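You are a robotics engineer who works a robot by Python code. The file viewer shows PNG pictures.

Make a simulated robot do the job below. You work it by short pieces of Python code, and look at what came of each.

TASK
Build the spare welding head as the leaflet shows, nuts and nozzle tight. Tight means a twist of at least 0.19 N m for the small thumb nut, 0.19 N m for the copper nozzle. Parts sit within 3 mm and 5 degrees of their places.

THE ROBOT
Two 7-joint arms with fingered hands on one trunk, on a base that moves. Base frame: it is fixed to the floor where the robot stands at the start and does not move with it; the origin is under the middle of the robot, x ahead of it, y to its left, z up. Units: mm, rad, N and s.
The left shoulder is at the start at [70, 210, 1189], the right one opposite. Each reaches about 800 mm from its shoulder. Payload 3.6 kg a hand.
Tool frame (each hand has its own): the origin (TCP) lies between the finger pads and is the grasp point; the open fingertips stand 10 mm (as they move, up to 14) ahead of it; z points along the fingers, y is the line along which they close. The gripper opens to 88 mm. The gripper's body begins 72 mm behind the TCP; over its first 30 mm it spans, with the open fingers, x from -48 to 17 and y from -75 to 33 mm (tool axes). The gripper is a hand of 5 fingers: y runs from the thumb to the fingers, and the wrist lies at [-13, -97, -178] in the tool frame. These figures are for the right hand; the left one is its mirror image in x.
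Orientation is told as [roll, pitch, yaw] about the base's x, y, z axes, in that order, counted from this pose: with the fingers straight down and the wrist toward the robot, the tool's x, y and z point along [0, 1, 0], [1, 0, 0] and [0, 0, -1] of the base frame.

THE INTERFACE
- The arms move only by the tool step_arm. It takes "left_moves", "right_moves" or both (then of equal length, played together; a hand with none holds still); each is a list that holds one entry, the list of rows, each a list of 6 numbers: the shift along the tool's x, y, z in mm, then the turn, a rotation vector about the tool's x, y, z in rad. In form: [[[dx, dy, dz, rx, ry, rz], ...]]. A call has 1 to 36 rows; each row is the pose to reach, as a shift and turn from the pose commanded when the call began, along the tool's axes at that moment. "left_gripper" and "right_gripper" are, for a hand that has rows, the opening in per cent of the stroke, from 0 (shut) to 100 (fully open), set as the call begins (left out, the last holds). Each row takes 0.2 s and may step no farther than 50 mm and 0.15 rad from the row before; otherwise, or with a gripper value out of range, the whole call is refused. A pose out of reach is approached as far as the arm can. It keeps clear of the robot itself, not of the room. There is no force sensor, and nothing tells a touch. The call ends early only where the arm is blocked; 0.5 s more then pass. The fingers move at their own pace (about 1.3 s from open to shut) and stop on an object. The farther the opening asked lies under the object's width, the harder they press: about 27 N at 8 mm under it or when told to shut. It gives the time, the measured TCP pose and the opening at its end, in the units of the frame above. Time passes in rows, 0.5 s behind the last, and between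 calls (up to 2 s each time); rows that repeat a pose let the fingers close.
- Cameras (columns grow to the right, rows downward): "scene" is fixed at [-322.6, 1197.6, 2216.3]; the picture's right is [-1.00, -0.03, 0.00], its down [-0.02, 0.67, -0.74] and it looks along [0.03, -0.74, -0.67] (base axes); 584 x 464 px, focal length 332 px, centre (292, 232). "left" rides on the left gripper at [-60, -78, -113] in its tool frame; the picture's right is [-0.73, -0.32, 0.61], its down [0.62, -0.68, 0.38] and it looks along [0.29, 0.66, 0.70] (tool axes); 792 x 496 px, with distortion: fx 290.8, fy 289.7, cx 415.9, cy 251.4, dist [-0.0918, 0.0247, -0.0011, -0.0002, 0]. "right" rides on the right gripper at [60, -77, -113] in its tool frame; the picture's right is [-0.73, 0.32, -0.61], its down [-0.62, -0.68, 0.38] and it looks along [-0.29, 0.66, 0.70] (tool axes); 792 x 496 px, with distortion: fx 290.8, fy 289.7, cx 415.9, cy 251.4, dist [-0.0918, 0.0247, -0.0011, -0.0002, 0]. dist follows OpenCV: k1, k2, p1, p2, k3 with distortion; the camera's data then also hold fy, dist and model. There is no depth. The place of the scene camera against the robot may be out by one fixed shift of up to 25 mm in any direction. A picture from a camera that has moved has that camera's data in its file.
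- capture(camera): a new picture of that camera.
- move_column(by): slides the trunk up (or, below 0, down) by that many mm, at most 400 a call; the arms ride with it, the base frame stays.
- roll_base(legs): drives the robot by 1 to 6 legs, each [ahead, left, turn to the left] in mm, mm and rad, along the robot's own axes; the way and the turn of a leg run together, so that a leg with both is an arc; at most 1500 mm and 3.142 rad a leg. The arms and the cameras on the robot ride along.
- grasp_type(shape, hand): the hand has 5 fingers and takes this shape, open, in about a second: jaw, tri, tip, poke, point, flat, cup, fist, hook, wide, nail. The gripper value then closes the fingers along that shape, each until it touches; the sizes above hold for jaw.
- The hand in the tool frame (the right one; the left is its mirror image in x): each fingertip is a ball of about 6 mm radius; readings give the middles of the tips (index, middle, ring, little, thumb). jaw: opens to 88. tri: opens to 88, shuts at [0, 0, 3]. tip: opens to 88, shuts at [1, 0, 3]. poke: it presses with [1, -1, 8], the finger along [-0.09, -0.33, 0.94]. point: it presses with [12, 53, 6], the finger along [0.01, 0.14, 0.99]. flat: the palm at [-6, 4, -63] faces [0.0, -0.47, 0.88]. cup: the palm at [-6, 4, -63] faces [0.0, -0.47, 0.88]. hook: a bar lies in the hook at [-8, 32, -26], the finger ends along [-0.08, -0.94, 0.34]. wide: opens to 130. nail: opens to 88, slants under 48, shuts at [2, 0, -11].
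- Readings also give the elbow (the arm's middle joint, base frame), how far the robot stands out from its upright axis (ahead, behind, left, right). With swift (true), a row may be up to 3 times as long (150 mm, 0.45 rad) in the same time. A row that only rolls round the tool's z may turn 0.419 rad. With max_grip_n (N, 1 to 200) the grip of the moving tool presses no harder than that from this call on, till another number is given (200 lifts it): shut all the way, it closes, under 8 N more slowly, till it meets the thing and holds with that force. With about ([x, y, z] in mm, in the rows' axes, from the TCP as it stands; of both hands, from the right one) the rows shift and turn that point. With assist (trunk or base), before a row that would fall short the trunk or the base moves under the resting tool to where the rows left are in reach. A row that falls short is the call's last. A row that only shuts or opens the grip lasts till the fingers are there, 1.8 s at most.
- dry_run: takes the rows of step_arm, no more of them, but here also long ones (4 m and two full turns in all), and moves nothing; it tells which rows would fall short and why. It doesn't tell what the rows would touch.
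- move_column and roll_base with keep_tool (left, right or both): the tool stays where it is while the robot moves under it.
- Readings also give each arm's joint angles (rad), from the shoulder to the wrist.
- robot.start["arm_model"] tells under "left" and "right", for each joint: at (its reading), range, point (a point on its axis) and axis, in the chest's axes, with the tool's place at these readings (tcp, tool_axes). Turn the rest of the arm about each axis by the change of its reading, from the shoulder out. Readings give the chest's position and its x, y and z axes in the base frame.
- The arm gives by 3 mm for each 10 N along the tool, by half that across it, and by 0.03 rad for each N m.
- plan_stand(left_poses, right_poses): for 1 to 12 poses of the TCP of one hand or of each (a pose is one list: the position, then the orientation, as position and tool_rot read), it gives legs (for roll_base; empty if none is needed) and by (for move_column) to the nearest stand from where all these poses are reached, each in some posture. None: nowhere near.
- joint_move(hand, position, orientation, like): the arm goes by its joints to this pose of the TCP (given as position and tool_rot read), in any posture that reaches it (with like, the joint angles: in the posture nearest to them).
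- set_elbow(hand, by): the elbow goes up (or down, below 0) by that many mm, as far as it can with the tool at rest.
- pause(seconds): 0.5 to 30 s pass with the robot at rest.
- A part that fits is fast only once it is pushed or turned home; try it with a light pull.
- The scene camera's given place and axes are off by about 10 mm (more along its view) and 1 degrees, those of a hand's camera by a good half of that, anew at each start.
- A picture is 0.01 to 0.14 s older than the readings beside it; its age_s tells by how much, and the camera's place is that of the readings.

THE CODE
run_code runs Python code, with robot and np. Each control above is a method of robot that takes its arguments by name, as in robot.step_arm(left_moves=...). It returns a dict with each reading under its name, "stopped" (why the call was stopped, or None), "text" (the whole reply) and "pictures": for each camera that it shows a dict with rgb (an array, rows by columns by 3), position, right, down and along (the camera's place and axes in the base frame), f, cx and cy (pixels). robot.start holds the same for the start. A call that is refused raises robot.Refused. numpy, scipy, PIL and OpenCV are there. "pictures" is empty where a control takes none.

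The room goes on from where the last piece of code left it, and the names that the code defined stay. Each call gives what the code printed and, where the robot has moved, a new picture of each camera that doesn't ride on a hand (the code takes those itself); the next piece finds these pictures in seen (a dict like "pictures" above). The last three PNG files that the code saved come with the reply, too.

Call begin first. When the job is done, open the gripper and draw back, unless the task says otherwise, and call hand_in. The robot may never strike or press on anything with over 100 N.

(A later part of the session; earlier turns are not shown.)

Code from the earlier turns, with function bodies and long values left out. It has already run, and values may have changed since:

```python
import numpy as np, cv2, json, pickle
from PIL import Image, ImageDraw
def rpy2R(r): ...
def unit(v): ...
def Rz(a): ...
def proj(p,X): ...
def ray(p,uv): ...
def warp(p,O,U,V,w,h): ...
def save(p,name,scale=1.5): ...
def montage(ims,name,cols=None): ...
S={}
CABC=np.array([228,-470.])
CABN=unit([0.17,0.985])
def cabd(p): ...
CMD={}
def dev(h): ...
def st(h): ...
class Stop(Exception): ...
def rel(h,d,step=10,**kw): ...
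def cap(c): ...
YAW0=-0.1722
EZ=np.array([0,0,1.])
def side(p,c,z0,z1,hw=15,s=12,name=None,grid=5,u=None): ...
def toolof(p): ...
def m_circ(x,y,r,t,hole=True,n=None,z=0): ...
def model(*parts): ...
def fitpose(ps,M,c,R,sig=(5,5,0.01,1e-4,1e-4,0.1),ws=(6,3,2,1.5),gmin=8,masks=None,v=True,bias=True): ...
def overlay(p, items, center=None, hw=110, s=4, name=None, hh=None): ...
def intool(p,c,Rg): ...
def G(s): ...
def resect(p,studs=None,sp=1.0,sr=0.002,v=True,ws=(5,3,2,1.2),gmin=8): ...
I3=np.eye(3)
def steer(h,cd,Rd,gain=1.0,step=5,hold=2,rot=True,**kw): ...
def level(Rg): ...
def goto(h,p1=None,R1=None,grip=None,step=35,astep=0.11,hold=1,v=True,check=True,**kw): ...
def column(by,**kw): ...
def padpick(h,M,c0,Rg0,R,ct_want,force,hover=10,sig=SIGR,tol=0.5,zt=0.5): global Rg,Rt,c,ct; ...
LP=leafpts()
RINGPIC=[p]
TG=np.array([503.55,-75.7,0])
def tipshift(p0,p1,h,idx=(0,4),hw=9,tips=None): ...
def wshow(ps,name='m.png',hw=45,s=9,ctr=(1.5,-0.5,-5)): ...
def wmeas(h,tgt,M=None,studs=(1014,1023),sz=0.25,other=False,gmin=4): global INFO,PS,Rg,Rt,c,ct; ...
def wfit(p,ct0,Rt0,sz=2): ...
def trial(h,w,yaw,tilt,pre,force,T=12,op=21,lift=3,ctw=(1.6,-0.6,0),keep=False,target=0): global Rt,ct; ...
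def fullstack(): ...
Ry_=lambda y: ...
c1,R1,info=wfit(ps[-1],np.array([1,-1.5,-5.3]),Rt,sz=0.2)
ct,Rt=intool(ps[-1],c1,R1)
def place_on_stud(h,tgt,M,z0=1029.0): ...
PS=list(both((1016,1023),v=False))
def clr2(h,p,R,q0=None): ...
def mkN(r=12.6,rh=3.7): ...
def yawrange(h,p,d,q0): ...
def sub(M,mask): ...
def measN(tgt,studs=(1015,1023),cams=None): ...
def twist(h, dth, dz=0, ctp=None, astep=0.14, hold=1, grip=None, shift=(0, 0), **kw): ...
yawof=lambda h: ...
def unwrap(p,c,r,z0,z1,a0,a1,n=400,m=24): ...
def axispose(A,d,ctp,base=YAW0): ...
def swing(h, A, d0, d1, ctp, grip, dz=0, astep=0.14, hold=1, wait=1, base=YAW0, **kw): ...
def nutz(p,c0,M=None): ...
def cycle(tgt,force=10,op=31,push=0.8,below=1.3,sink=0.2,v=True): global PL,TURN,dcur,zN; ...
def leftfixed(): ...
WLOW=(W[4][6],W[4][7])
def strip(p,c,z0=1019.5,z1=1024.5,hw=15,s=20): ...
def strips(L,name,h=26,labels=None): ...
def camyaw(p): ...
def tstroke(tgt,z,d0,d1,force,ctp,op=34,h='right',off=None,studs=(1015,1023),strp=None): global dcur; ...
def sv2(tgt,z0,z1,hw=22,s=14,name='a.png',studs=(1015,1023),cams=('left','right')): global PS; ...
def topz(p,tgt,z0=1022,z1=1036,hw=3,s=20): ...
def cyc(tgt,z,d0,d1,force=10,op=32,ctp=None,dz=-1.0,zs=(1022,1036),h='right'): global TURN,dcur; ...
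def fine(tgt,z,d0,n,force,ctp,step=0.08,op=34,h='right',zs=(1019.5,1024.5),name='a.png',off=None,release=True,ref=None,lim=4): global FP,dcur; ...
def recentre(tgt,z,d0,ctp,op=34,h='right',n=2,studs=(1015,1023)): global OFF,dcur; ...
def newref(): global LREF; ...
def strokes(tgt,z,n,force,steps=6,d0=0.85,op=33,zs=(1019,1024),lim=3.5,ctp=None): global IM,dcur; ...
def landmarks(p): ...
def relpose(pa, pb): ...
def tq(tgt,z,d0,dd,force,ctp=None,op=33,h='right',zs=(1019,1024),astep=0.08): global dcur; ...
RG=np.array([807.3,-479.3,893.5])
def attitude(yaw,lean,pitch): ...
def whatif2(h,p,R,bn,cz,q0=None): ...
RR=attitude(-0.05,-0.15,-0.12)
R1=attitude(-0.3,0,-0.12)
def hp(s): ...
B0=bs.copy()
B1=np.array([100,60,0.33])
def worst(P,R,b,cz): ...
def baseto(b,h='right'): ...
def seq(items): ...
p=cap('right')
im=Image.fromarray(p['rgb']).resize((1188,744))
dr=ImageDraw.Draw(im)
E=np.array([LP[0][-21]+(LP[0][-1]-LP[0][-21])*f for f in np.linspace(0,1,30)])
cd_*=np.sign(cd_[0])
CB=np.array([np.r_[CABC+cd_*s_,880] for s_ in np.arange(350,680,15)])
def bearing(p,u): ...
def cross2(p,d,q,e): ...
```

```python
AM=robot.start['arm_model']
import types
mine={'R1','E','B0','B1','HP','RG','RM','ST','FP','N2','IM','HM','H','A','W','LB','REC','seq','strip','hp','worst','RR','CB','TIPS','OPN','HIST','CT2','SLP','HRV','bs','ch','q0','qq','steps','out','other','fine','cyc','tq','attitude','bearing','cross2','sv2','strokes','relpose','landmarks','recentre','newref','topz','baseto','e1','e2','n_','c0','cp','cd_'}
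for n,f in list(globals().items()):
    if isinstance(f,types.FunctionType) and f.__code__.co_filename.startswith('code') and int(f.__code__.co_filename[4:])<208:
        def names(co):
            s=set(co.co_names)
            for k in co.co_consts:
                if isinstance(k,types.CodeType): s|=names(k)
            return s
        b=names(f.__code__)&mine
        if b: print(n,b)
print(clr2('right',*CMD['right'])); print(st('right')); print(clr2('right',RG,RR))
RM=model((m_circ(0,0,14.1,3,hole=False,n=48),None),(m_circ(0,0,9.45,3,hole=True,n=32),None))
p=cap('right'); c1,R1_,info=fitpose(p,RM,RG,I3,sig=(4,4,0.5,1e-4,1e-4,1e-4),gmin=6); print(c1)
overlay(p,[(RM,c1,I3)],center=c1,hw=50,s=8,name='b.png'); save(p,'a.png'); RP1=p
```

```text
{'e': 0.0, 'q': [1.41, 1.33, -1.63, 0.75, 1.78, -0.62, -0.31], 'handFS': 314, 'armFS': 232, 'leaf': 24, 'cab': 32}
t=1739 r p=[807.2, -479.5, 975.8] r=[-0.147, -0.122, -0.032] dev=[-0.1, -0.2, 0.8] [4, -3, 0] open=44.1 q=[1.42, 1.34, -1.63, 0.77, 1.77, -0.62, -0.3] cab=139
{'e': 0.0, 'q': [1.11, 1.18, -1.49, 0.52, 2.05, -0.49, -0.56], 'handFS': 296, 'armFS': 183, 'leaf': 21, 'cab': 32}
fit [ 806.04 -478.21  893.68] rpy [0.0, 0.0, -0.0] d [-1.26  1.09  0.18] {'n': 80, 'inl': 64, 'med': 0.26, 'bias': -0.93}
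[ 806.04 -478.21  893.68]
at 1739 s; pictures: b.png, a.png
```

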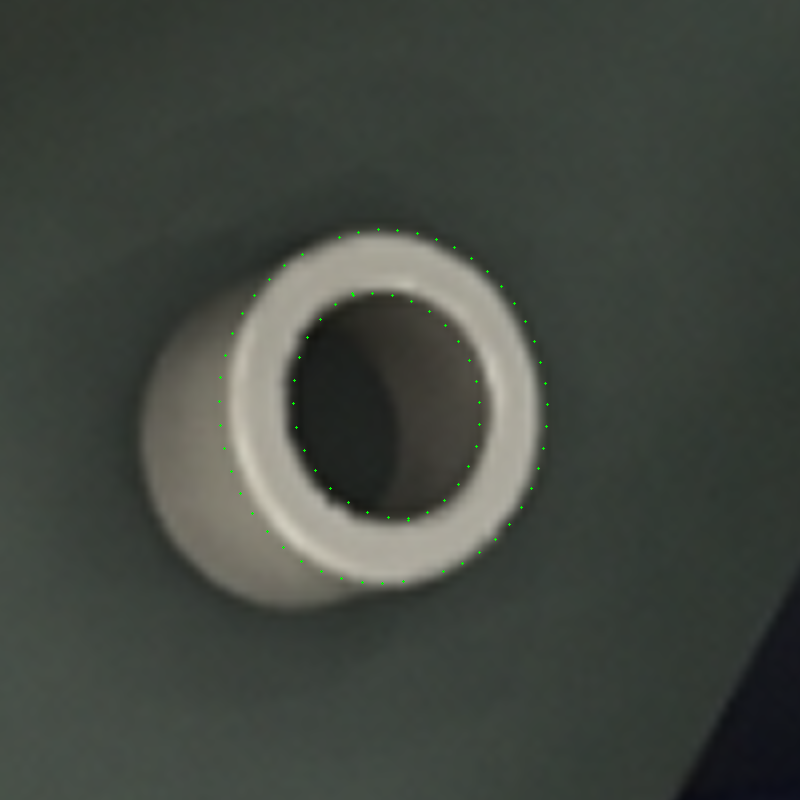

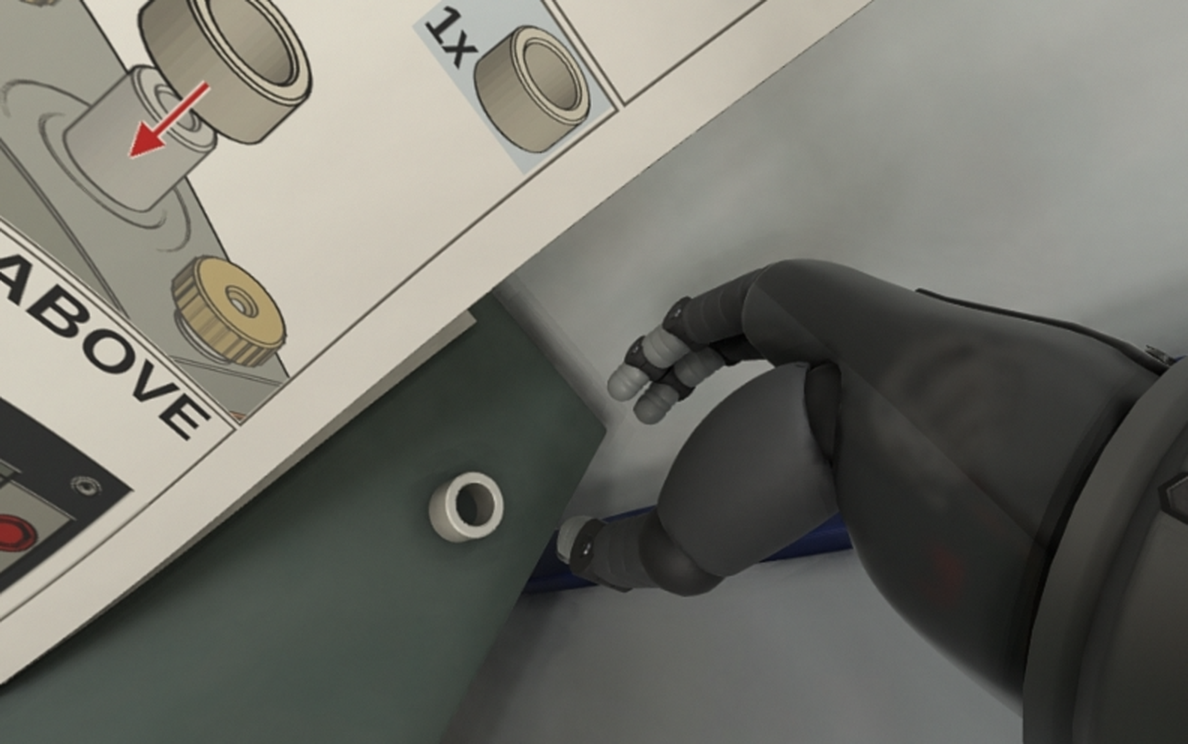

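```python
RR2=attitude(-0.02,-0.09,-0.10); RG=c1.copy(); print(clr2('right',RG,RR2))
RM=model((m_circ(0,0,13.7,3,hole=False,n=48),None),(m_circ(0,0,9.75,3,hole=True,n=32),None))
goto('right',RG+EZ*28,RR2,42/0.88,step=15,hold=2)
p=cap('right'); RP2=p
c2,_,info=fitpose([RP1,RP2],RM,RG,I3,sig=(4,4,4,1e-4,1e-4,1e-4),gmin=6)
c1,_,info=fitpose(p,RM,RG,I3,sig=(4,4,0.5,1e-4,1e-4,1e-4),gmin=6)
montage([overlay(p,[(RM,c1,I3),(RM,c1-EZ*14,I3)],center=c1,hw=50,s=6),side(p,c1,868,918,hw=25,s=12)],'b.png'); save(p,'a.png')
```

```text
{'e': 0.0, 'q': [1.09, 1.07, -1.32, 0.26, 2.14, -0.65, -0.81], 'handFS': 301, 'armFS': 154, 'leaf': 24, 'cab': 20}
t=1740 r p=[807.4, -477.7, 922.7] r=[-0.089, -0.095, -0.012] dev=[1.4, 0.5, 1.0] [1, 5, -1] open=41.6 q=[1.2, 1.21, -1.5, 0.51, 2.09, -0.62, -0.61] cab=168
fit [ 805.69 -477.81  894.54] rpy [0.0, 0.0, -0.0] d [-0.35  0.41  0.85] {'n': 154, 'inl': 104, 'med': 0.28, 'bias': -0.54}
fit [ 806.35 -478.19  893.91] rpy [-0.0, -0.0, -0.0] d [0.32 0.02 0.22] {'n': 80, 'inl': 53, 'med': 0.3, 'bias': -0.81}
at 1740 s; pictures: scene, b.png, a.png
```

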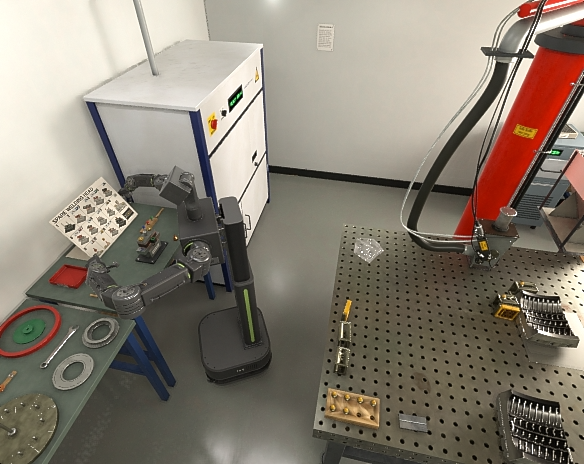

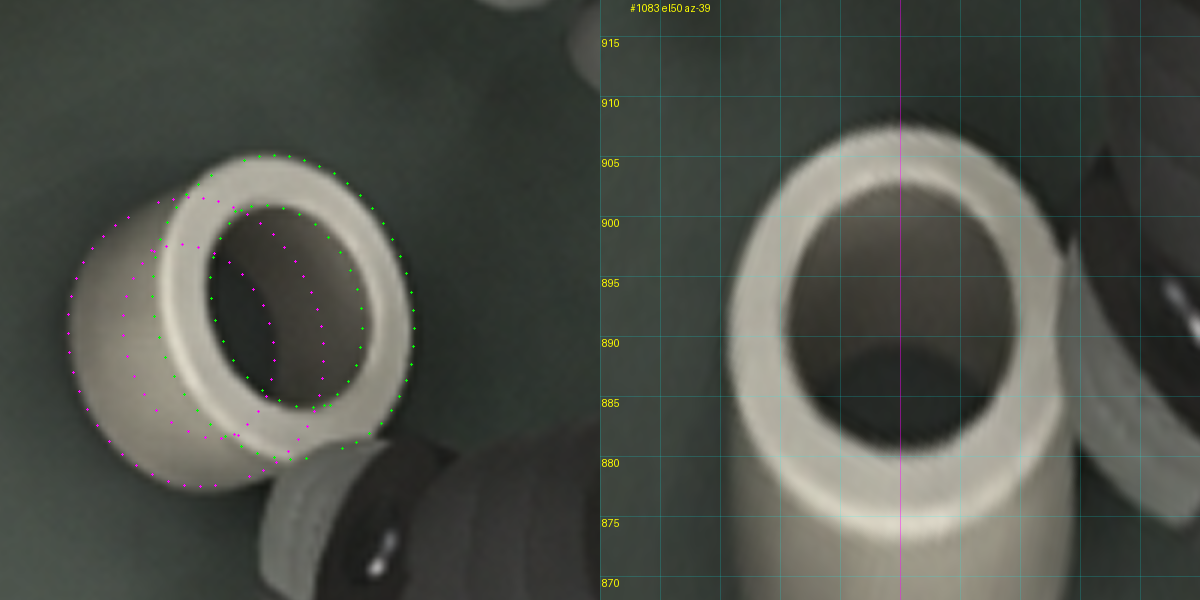

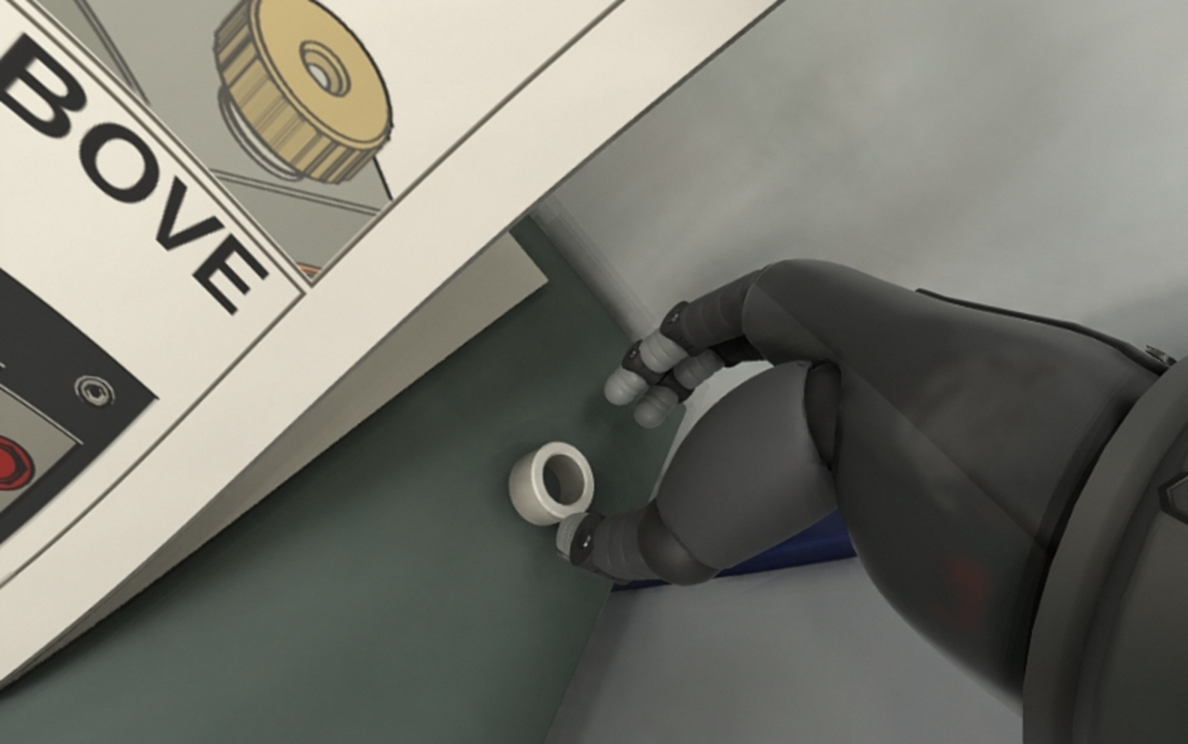

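```python
column(-40,keep_tool='right'); print(st('right'), st('left'))
RG=np.array([806.2,-478.1,894.0])
p=padpick('right',RM,RG,I3,RR2,[-0.7,0.3,-0.8],8,sig=(3,3,0.5,1e-4,1e-4,1e-4))
print(ct, st('right'))
p=cap('right'); t,R=toolof(p); c=t+R@ct; overlay(p,[(RM,c,I3)],center=c,hw=60,s=7,name='b.png')
```

```text
chest [98.4, 59.4, 1167.3] None
left cmd-meas [-0.48 -0.98  1.9 ] [0.79 2.28 4.7 ] rms 0.46847768240188165
right cmd-meas [0.46 0.86 0.31] [ 0.79 -6.29  1.87] rms 0.5692672578282355
t=1741 r p=[806.2, -478.0, 922.2] r=[-0.089, -0.095, -0.012] dev=[-0.5, -0.9, -0.3] [-1, 6, -2] open=41.6 q=[1.34, 1.28, -1.57, 0.62, 1.96, -0.67, -0.49] cab=151 t=1741 l p=[574.7, 205.9, 1045.7] r=[-0.345, -0.453, -0.674] dev=[0.5, 1.0, -1.9] [-1, -2, -5] open=37.0 q=[1.85, 0.71, -1.98, 1.84, 2.64, -0.26, -0.66]
 settle [0.22 1.15 8.58] [ 0.1   0.09 -0.02] {'n': 77, 'inl': 43, 'med': 0.39, 'bias': -0.96}
 settle [-0.41  0.05  7.22] [ 0.1   0.09 -0.01] {'n': 80, 'inl': 55, 'med': 0.29, 'bias': -1.2}
 settle [-1.38  0.45  0.09] [ 0.1   0.09 -0.01] {'n': 69, 'inl': 42, 'med': 0.39, 'bias': -1.0}
 settle [-1.26  0.25 -0.5 ] [ 0.1   0.09 -0.01] {'n': 70, 'inl': 46, 'med': 0.33, 'bias': -1.05}
open 18.8 [[7.8, 14.9, 4.7], [-7.4, 15.7, 2.8], [-21.7, -7.0, -50.7], [-30.6, -7.6, -56.5], [-0.4, -18.7, 3.1]] dev [ 0.1  0.  -0.8]
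[-1.26  0.25 -0.5 ] t=1746 r p=[807.2, -477.3, 893.5] r=[-0.089, -0.095, -0.012] dev=[0.1, 0.0, -0.8] [1, 5, -1] open=18.8 q=[1.24, 1.23, -1.52, 0.54, 2.05, -0.63, -0.58] cab=165
at 1746 s; pictures: scene, b.png
```

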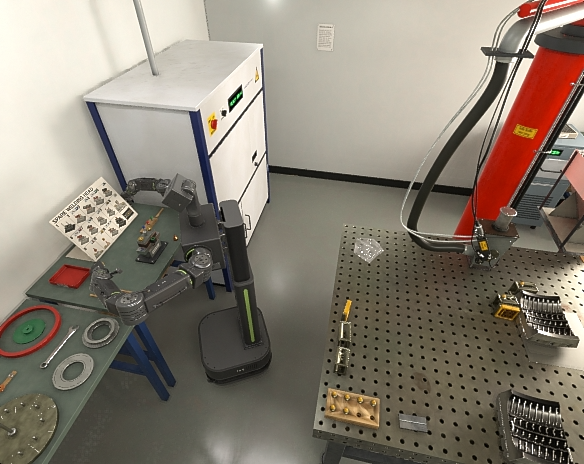

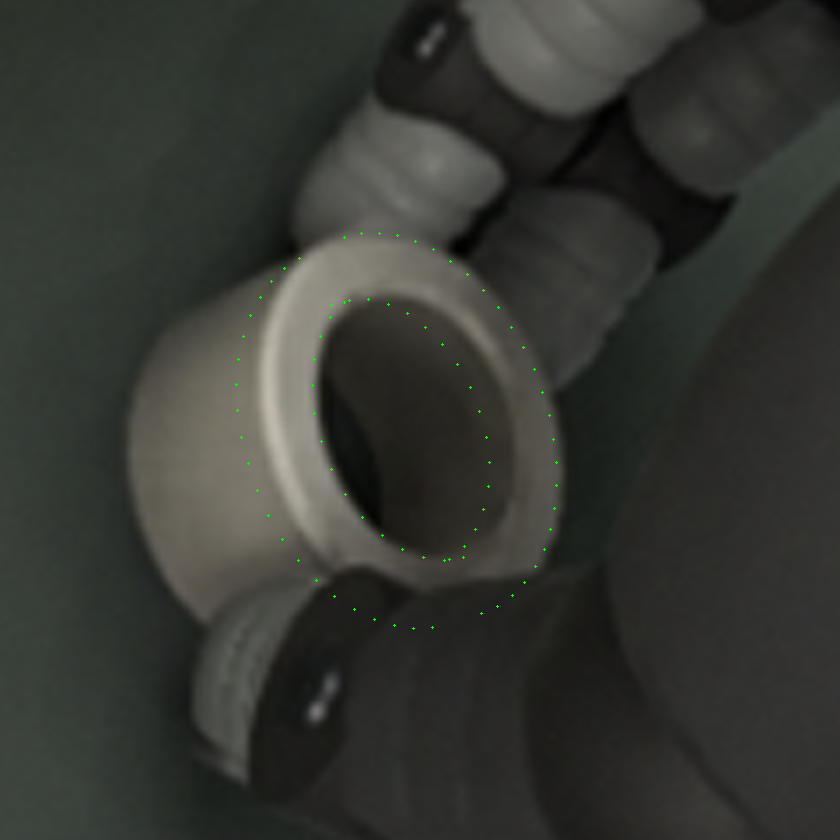

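```python
rel('right',[0,0,30],step=8,hold=1)
p=cap('right'); t,R=toolof(p); c=t+R@ct; overlay(p,[(RM,c,I3)],center=c,hw=60,s=7,name='b.png')
column(38,keep_tool='right')
goto('right',*hp(4),step=15,hold=0); print(S['right_opening'])
```

```text
t=1747 r p=[807.4, -477.4, 924.4] r=[-0.089, -0.095, -0.012] dev=[0.3, -0.1, 0.1] [1, 5, -1] open=18.8 q=[1.33, 1.28, -1.54, 0.62, 1.94, -0.68, -0.49] cab=153
chest [99.2, 60.2, 1200.7] None
left cmd-meas [ 0.12 -0.88  3.3 ] [0.79 2.28 4.7 ] rms 0.46847768240188564
right cmd-meas [-0.09 -0.3   0.06] [-2.81 -3.1   0.04] rms 0.4915304184608474
t=1750 r p=[806.3, -480.7, 973.8] r=[-0.145, -0.117, -0.028] dev=[-1.0, -1.4, -1.2] [6, 1, 5] open=18.9 q=[1.44, 1.34, -1.64, 0.76, 1.78, -0.64, -0.32] cab=141
18.9
at 1750 s; pictures: scene, b.png
```

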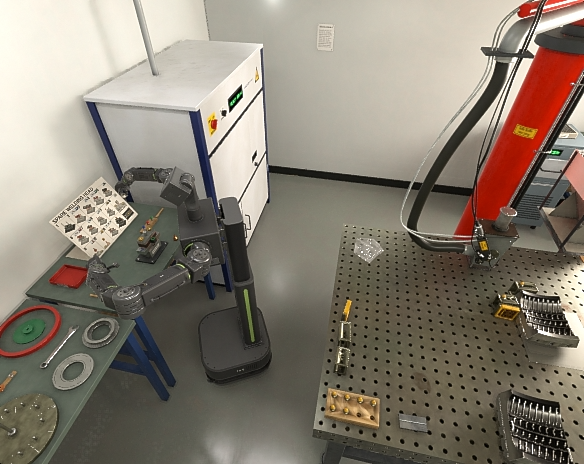

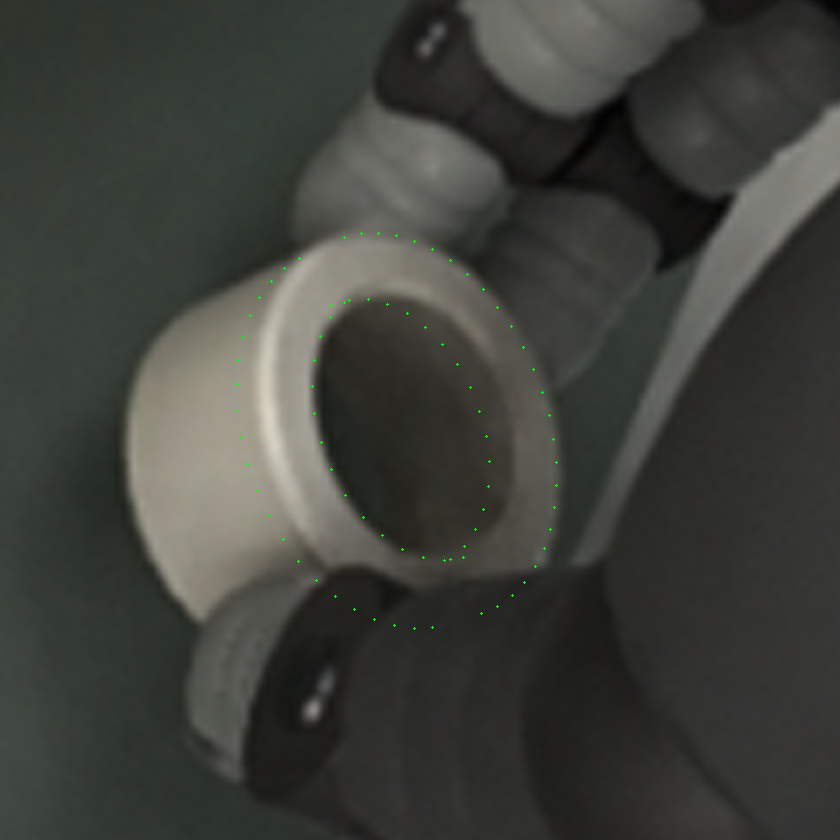

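```python
seq([('s',3.8),('f',0.85),('s',3),('f',0.7),('s',2.3),('f',0.5),('s',1.5),('f',0.25),('s',0.5),('f',0.0),('s',0)])
print(S['right_opening'],st('left'))
```

```text
t=1751 r p=[797.6, -477.5, 980.5] r=[-0.145, -0.119, -0.028] dev=[-0.2, -0.1, 0.5] [6, -1, 5] open=18.9 q=[1.46, 1.4, -1.65, 0.85, 1.71, -0.64, -0.25] cab=130
base [96.0, 84.4, 0.281] None
left cmd-meas [ 1.   -0.54  2.05] [0.91 0.65 6.72] rms 0.465462372439717
right cmd-meas [0.28 0.27 0.15] [-1.22 -0.16  1.75] rms 0.5107300339444629
t=1752 r p=[797.3, -477.9, 980.4] r=[-0.148, -0.122, -0.03] dev=[-0.3, -0.3, -0.2] [1, 0, -2] open=19.0 q=[1.42, 1.24, -1.58, 0.59, 1.86, -0.68, -0.49] cab=170
t=1754 r p=[761.0, -469.1, 1000.4] r=[-0.149, -0.119, -0.03] dev=[1.0, 0.9, 0.4] [2, 0, 2] open=19.0 q=[1.5, 1.47, -1.62, 1.0, 1.62, -0.69, -0.2] cab=125
base [83.8, 122.0, 0.234] None
left cmd-meas [-0.11  0.31  2.2 ] [1.09 3.27 1.52] rms 0.4619546969440331
right cmd-meas [ 0.2   1.54 -1.4 ] [-2.42 -0.41 -1.04] rms 0.481938178381781
t=1756 r p=[760.3, -472.5, 1000.8] r=[-0.151, -0.121, -0.033] dev=[-0.2, -1.5, 1.4] [2, 0, 1] open=18.8 q=[1.46, 1.26, -1.55, 0.62, 1.83, -0.74, -0.52] cab=184
t=1757 r p=[717.7, -451.7, 1013.2] r=[-0.115, -0.121, -0.069] dev=[-0.3, 0.8, -0.8] [1, -2, 2] open=19.1 q=[1.52, 1.5, -1.58, 1.07, 1.6, -0.74, -0.16] cab=134
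base [81.5, 171.0, 0.166] None
left cmd-meas [-0.9  -0.79  2.52] [ 0.21 -0.49  7.71] rms 0.4805600807226827
right cmd-meas [-0.08  0.5  -1.46] [-3.16 -0.3   1.49] rms 0.44414694929683435
t=1759 r p=[718.4, -451.1, 1014.6] r=[-0.116, -0.121, -0.074] dev=[0.1, -0.5, 1.5] [3, 0, -1] open=19.8 q=[1.49, 1.29, -1.52, 0.72, 1.78, -0.78, -0.45] cab=193
t=1761 r p=[677.7, -418.1, 1026.7] r=[-0.072, -0.12, -0.138] dev=[0.2, -0.6, -3.3] [4, 0, 3] open=19.9 q=[1.53, 1.52, -1.55, 1.19, 1.52, -0.79, -0.03] cab=154
base [65.3, 211.5, 0.082] None
left cmd-meas [-0.67 -0.82  1.81] [ 0.16 -1.55  5.15] rms 0.5013390506900941
right cmd-meas [-0.97  0.93  1.25] [-4.15 -0.68 -2.99] rms 0.5300520835213851
t=1763 r p=[678.1, -418.4, 1027.2] r=[-0.07, -0.118, -0.145] dev=[1.0, -0.9, -1.3] [4, 1, 3] open=19.9 q=[1.51, 1.26, -1.48, 0.79, 1.69, -0.82, -0.32] cab=216
t=1765 r p=[643.7, -350.7, 1049.6] r=[-0.025, -0.119, -0.243] dev=[1.2, -0.7, -0.4] [1, 1, 4] open=19.9 q=[1.56, 1.48, -1.5, 1.36, 1.35, -0.88, 0.27] cab=181
base [58.4, 266.6, -0.006] None
left cmd-meas [-0.26 -1.27  2.98] [-1.41 -2.48  3.82] rms 0.47119265920439113
right cmd-meas [ 0.16  0.08 -0.88] [-1.29 -0.28 -0.41] rms 0.4822993843824546
t=1767 r p=[642.5, -351.2, 1051.1] r=[-0.023, -0.122, -0.246] dev=[-0.2, -0.1, 0.9] [1, 0, 0] open=19.8 q=[1.54, 1.26, -1.46, 1.01, 1.5, -0.87, -0.02] cab=245
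t=1768 r p=[630.2, -311.0, 1061.2] r=[-0.004, -0.124, -0.298] dev=[0.2, -1.0, 1.2] [-5, -3, 2] open=19.4 q=[1.56, 1.36, -1.46, 1.29, 1.34, -0.91, 0.28] cab=229
19.4 t=1768 l p=[561.8, 249.9, 1082.3] r=[-0.347, -0.45, -1.005] dev=[0.6, 0.9, -3.1] [1, 2, -4] open=37.0 q=[1.87, 0.7, -1.99, 1.85, 2.66, -0.27, -0.67]
at 1768 s; pictures: scene
```

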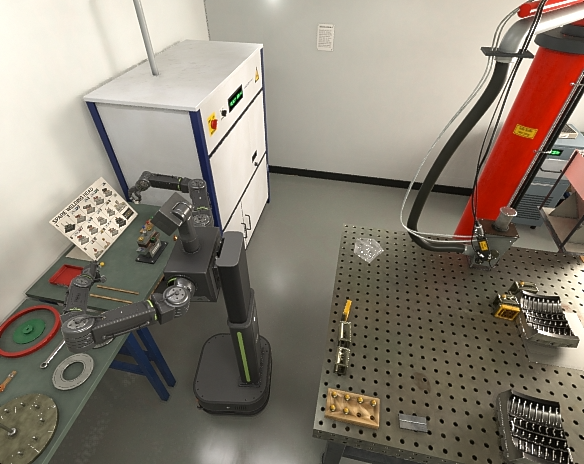

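```python
goto('right',[600,-260,1100],R1,step=25,hold=0)
column(100,keep_tool='right'); column(95,keep_tool='right'); print(st('left'))
RP=Rz(YAW0+0.15)@attitude(0,-0.09,-0.10)
goto('right',[530,-130,1100],RP,step=25,hold=0)
goto('right',np.r_[TG[:2],1068],RP,step=20,hold=1)
goto('left',[520,300,1170],rpy2R([-0.4,-0.6,-0.4]),step=40,hold=0)
goto('left',WLOW[0]+[0,120,62],WLOW[1],step=40,hold=0)
goto('left',WLOW[0]+[0,0,24],WLOW[1],step=25,hold=2)
sv2(TG,1005,1080,hw=30,s=10)
```

```text
t=1769 r p=[600.9, -261.8, 1099.7] r=[-0.004, -0.126, -0.298] dev=[0.9, -1.8, -0.3] [-6, -5, 2] open=19.2 q=[1.61, 1.45, -1.41, 1.58, 1.24, -1.07, 0.48] cab=220
chest [63.6, 267.0, 1297.5] None
left cmd-meas [-0.36 -0.77  3.18] [-1.41 -2.48  3.82] rms 0.47119265920439085
right cmd-meas [-2.17  0.32  0.84] [-0.04  1.88 -3.75] rms 0.4389369068697118
chest [64.2, 266.5, 1396.5] None
left cmd-meas [ 0.24 -0.77  3.78] [-1.41 -2.48  3.82] rms 0.4711926592043978
right cmd-meas [-2.17  0.62  1.14] [-0.04  1.88 -3.75] rms 0.43893690686970943
t=1773 l p=[561.0, 249.8, 1276.6] r=[-0.347, -0.45, -1.005] dev=[-0.2, 0.8, -3.8] [1, 2, -4] open=37.0 q=[1.87, 0.71, -1.99, 1.85, 2.66, -0.26, -0.67]
t=1775 r p=[528.5, -130.9, 1100.9] r=[-0.087, -0.096, -0.011] dev=[-1.5, -0.9, 0.9] [3, 4, 3] open=19.0 q=[1.22, 1.52, -1.64, 2.06, 0.63, -0.72, 0.99] cab=208
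t=1776 r p=[503.4, -75.5, 1067.7] r=[-0.089, -0.097, -0.013] dev=[-0.2, 0.2, -0.3] [1, 3, 0] open=18.4 q=[1.12, 1.45, -1.68, 2.19, 0.36, -0.85, 1.28] cab=217
t=1779 l p=[520.5, 301.5, 1169.6] r=[-0.392, -0.602, -0.403] dev=[0.5, 1.5, -0.4] [5, -4, 2] open=37.0 q=[1.72, 0.8, -2.33, 2.28, 2.59, 0.8, -0.72]
t=1780 l p=[559.1, 174.0, 1033.0] r=[-0.526, -0.692, -0.215] dev=[-1.4, 0.2, 0.2] [-2, 0, -10] open=37.0 q=[1.16, 0.3, -2.13, 1.63, 2.39, 1.01, -0.56]
t=1782 l p=[558.8, 52.6, 994.3] r=[-0.522, -0.693, -0.213] dev=[-1.7, -1.2, -0.5] [1, -1, -6] open=37.0 q=[0.87, -0.04, -1.88, 1.15, 2.31, 0.84, -0.67]
left u [-0.88 -0.47]
right u [-0.61 -0.79]
tool [  -2.6     0.94 1068.94] o 18.4 dev [-0.4  0.6  0.1]
at 1782 s; pictures: scene, a.png
```

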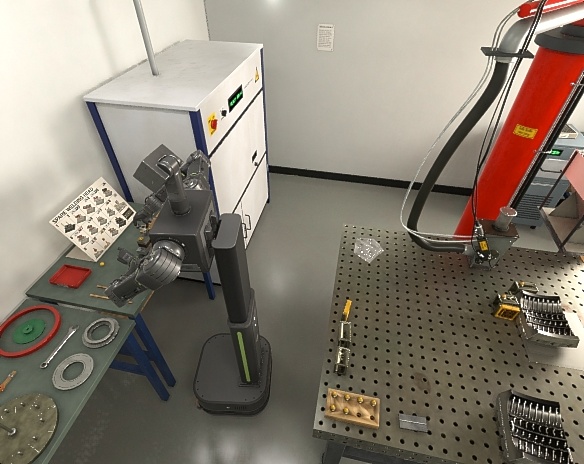

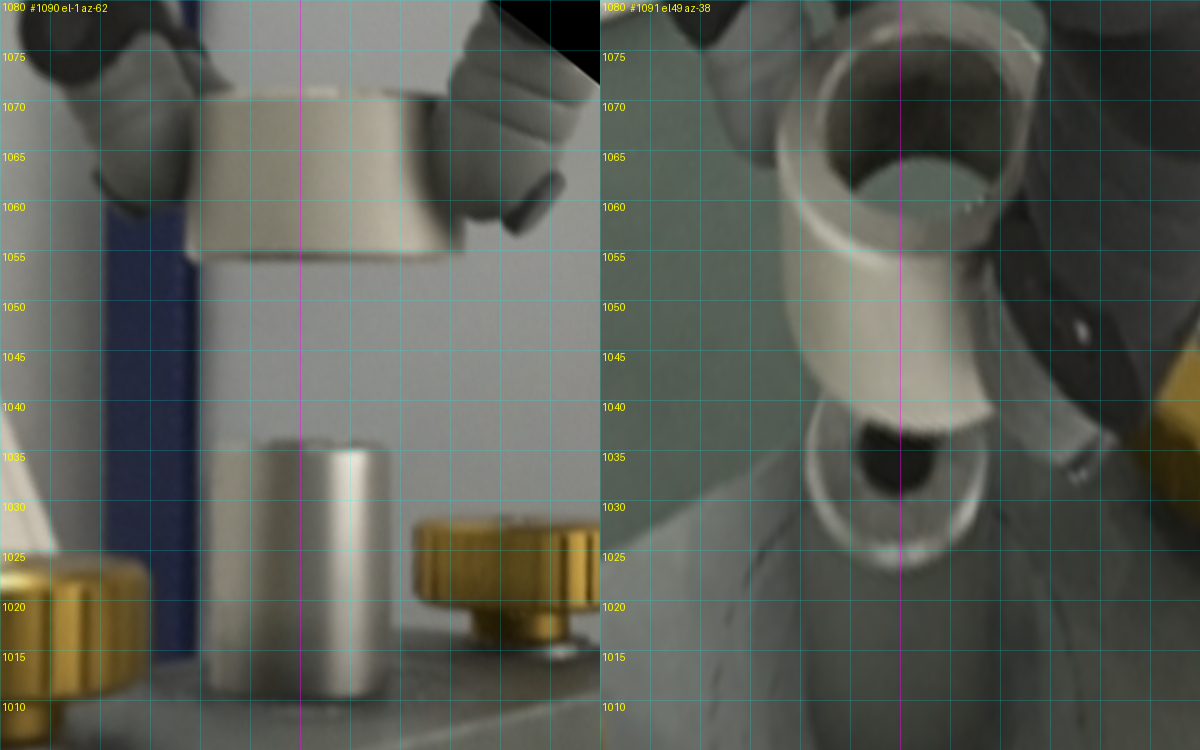

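```python
RI=model((m_circ(0,0,9.55,3,hole=True,n=48),None))
t,R=toolof(PS[1])
c1,R1_,info=fitpose(PS[1],RI,np.r_[TG[:2]+[-2,-1.5],1070.2],I3,sig=(3,3,0.1,1e-4,1e-4,1e-4),gmin=6); print(c1-TG, R.T@(c1-t))
ct=R.T@(c1-t)
P0,Rc=CMD['right']; Q=Rz(0.3)
goto('right',P0+(np.r_[TG[:2],1056]-c1)+Rc@ct-Q@Rc@ct,Q@Rc,step=4,hold=2)
sv2(TG,1015,1075,hw=24,s=12,name='b.png')
t,R=toolof(PS[1]); c1,R1_,info=fitpose(PS[1],RI,t+R@ct,I3,sig=(3,3,0.1,1e-4,1e-4,1e-4),gmin=6); print(c1-TG)
overlay(PS[1],[(RI,c1,I3),(RI,c1-EZ*15.5,I3)],center=c1,hw=60,s=7,name='c.png')
```

```text
fit [ 503.15  -78.68 1070.21] rpy [0.0, 0.0, -0.0] d [ 1.6  -1.48  0.01] {'n': 32, 'inl': 23, 'med': 0.13, 'bias': -0.57}
[  -0.4    -2.98 1070.21] [-3.95  2.39 -0.69]
t=1784 r p=[502.2, -74.1, 1053.5] r=[-0.085, -0.098, 0.283] dev=[-0.7, -0.5, -0.3] [5, 3, -3] open=18.4 q=[1.17, 1.48, -1.77, 2.09, 0.46, -0.53, 0.96] cab=214
left u [-0.88 -0.47]
right u [-0.36 -0.93]
tool [  -2.33    1.52 1053.48] o 18.4 dev [-0.7 -0.5 -0.3]
fit [ 504.49  -77.07 1054.75] rpy [0.0, -0.0, -0.0] d [0.02 0.21 0.01] {'n': 33, 'inl': 23, 'med': 0.12, 'bias': -0.7}
[   0.94   -1.37 1054.75]
at 1784 s; pictures: scene, b.png, c.png
```

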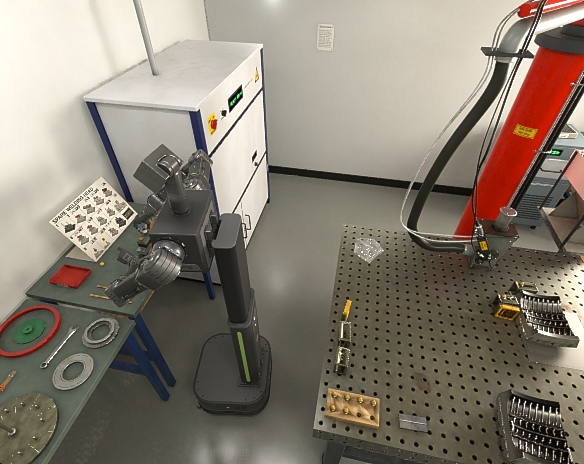

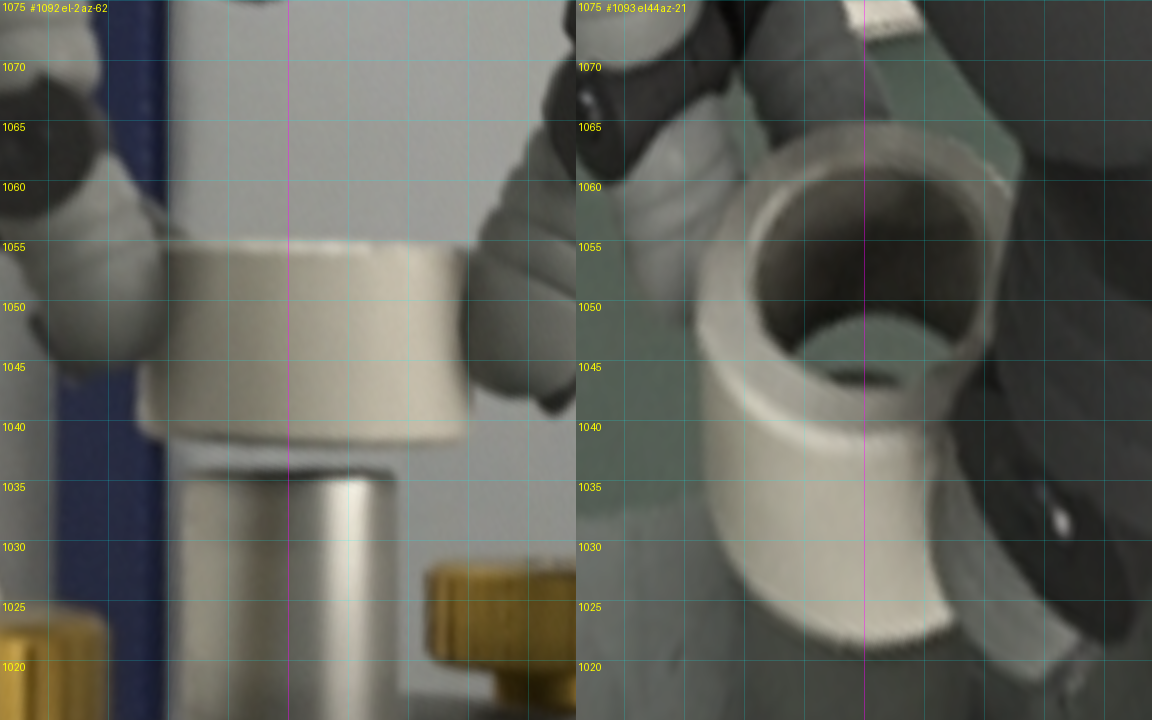

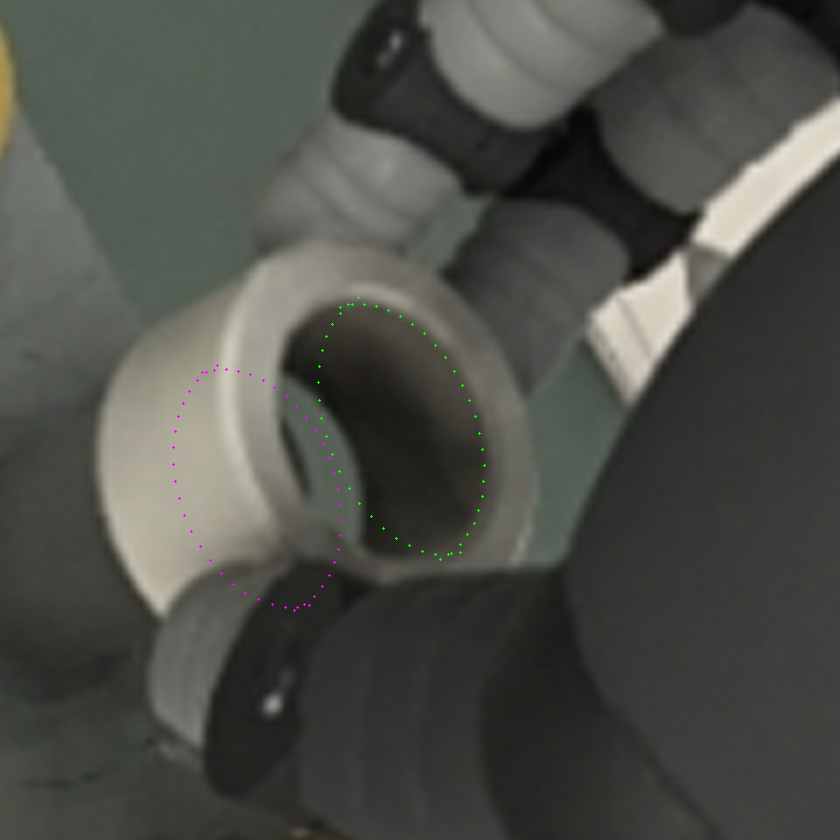

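```python
RI=model((m_circ(0,0,9.7,0.01,hole=True,n=48),None),(m_circ(0,0,9.5,15.2,hole=True,n=48),None),(m_circ(0,0,13.9,15.2,hole=False,n=64),None))
def sidefit(p,tgt,z,u0,u1,s=20,dz=3):
    # brightness profile across the line of sight at height z
    c_=np.array([tgt[0],tgt[1],0.]); d=c_-p['position']; d[2]=0; d=unit(d); u=np.array([d[1],-d[0],0])
    return warp(p,c_+u*u0+EZ*(z+dz/2),u/s,-EZ/s,int((u1-u0)*s),int(dz*s)).astype(float).mean(0)
c,Rg,info=fitpose(PS[1],RI,np.r_[TG[:2]+[-1,-0.5],1054.2],I3,sig=(3,3,0.15,.03,.03,1e-4),gmin=5); print(c-TG,Rg[:2,2])
ct,Rt=intool(PS[1],c,Rg)
montage([overlay(q,[(RI,c,Rg)],center=c-EZ*7,hw=55,s=8) for q in PS],'c.png')
```

```text
fit [ 502.19  -75.64 1054.1 ] rpy [-0.0496, -0.0659, 0.0016] d [-0.36  0.56 -0.1 ] {'n': 139, 'inl': 85, 'med': 0.37, 'bias': -0.06}
[  -1.36    0.06 1054.1 ] [-0.07  0.05]
at 1784 s; pictures: c.png
```

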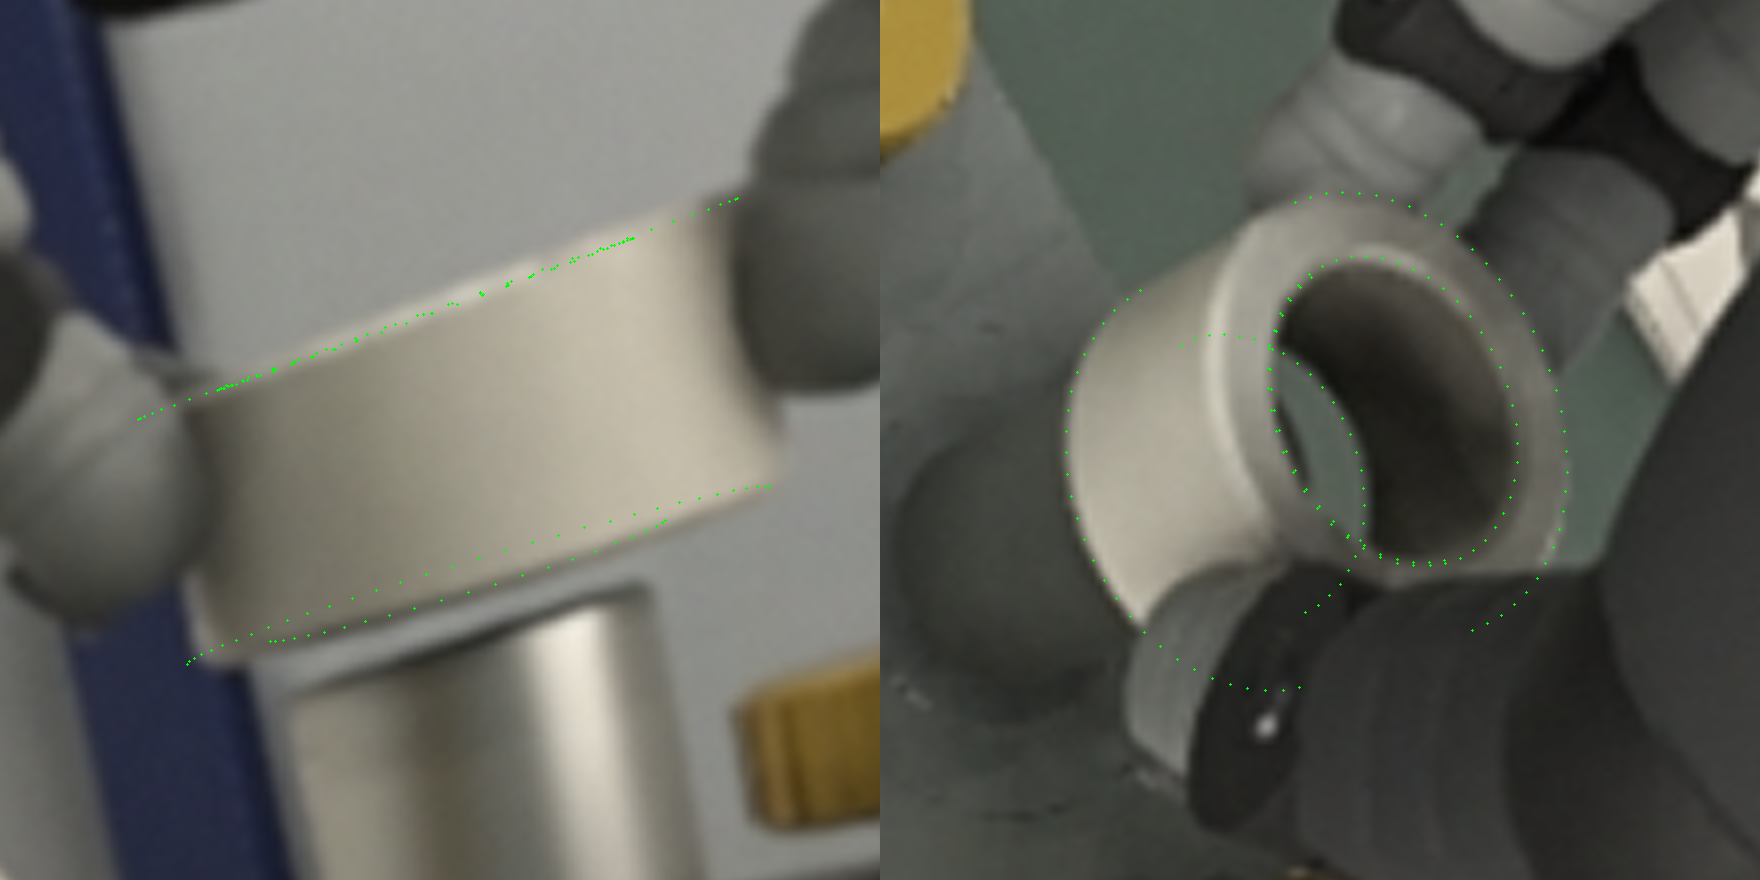

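```python
def measRing(z=None,hw=55):
    global c,Rg,ct,Rt,PS
    PS=[resect(cap(k),(1015,1023),v=False) for k in ('left','right')]
    t,R=toolof(PS[1]); c,Rg,info=fitpose(PS,RI,t+R@ct,R@Rt,sig=(1.5,1.5,1,.02,.02,1e-4),gmin=5,v=False,ws=(4,2.5,1.5)); ct,Rt=intool(PS[1],c,Rg)
    print('err',c-TG,'up',Rg[:2,2].round(3),'ct',ct,info,'o',S['right_opening'],'dev',dev('right')[0].round(1))
    montage([side(PS[0],TG,1010,1062,hw=24,s=12),overlay(PS[1],[(RI,c,Rg)],center=c-EZ*7,hw=52,s=6)],'c.png')
steer('right',np.r_[TG[:2],1054.5],level(Rg))
measRing()
```

```text
err [  -0.62   -0.19 1056.12] up [-0.01  0.  ] ct [-1.59 -0.72 -1.46] {'n': 243, 'inl': 135, 'med': 0.34, 'bias': 0.14} o 19.0 dev [ 0.4 -0.5  1.1]
at 1785 s; pictures: scene, c.png
```

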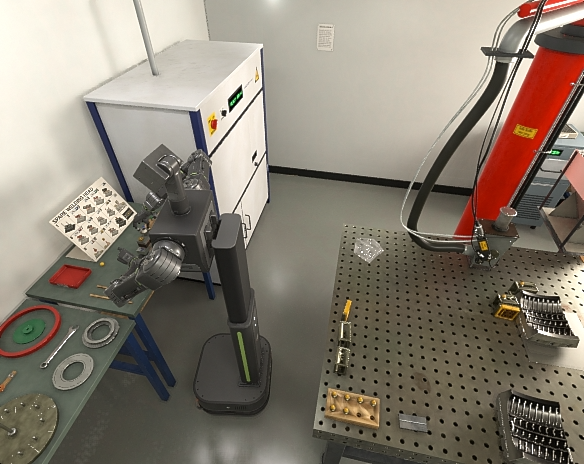

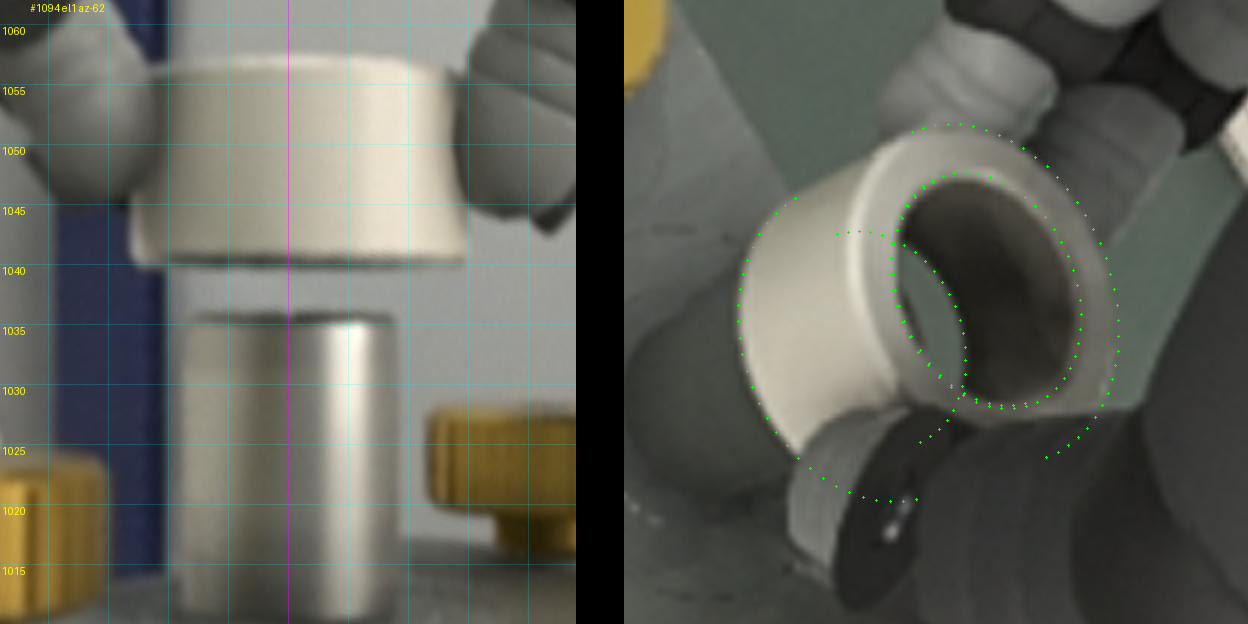

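```python
RI=model((m_circ(0,0,9.7,0.01,hole=True,n=48),None),(m_circ(0,0,9.5,15.8,hole=True,n=48),None),(m_circ(0,0,13.9,15.8,hole=False,n=64),None))
rel('right',[0.65,0.25,-2],step=2,hold=2); measRing()
if np.linalg.norm((c-TG)[:2])<0.7:
    rel('right',[0,0,-6],step=1.5,hold=2); measRing()
```

```text
t=1786 r p=[505.6, -72.6, 1053.0] r=[-0.024, -0.055, 0.277] dev=[0.7, 0.7, 0.7] [2, -5, -5] open=19.1 q=[1.21, 1.46, -1.77, 2.05, 0.68, -0.51, 0.8] cab=217
err [   0.39    0.88 1054.78] up [-0.01  0.  ] ct [-1.46 -0.73 -2.04] {'n': 261, 'inl': 147, 'med': 0.35, 'bias': -0.05} o 19.1 dev [0.7 0.7 0.7]
at 1786 s; pictures: scene, c.png
```

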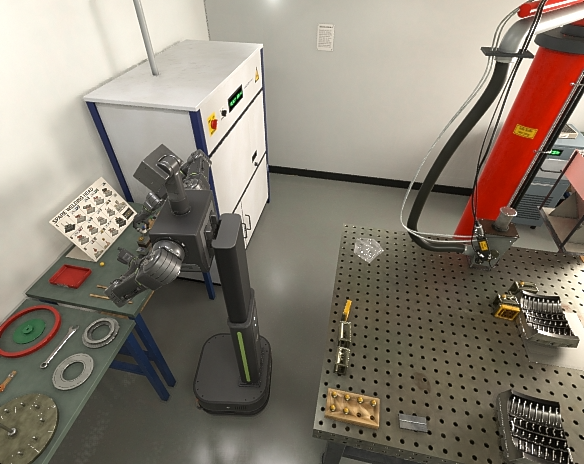

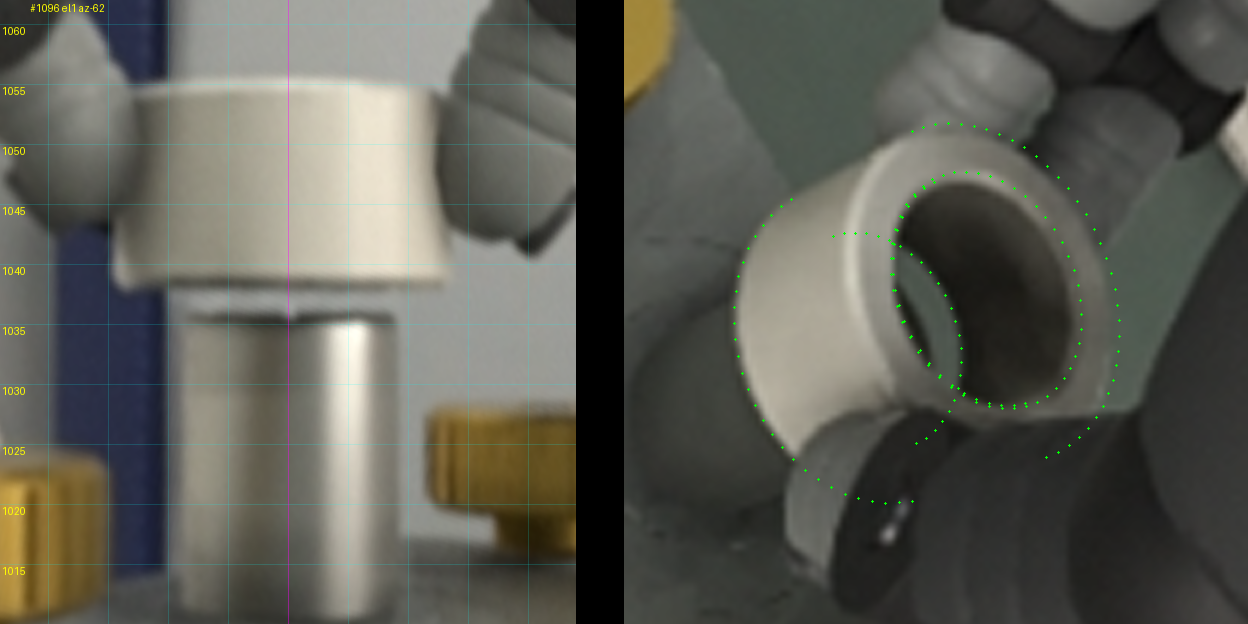

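```python
rel('right',[-0.3,-0.6,-1],step=2,hold=1,v=False)
rel('right',[0,0,-6],step=1.5,hold=2); measRing()
```

```text
t=1789 r p=[504.8, -74.8, 1045.2] r=[-0.024, -0.055, 0.277] dev=[0.2, -0.9, -0.1] [2, -5, -5] open=12.6 q=[1.19, 1.46, -1.78, 2.04, 0.65, -0.49, 0.82] cab=214
err [   1.94   -0.56 1046.66] up [ 0. -0.] ct [-2.32  1.18 -0.55] {'n': 139, 'inl': 67, 'med': 0.53, 'bias': 0.2} o 12.6 dev [ 0.2 -0.9 -0.1]
at 1789 s; pictures: scene, c.png
```

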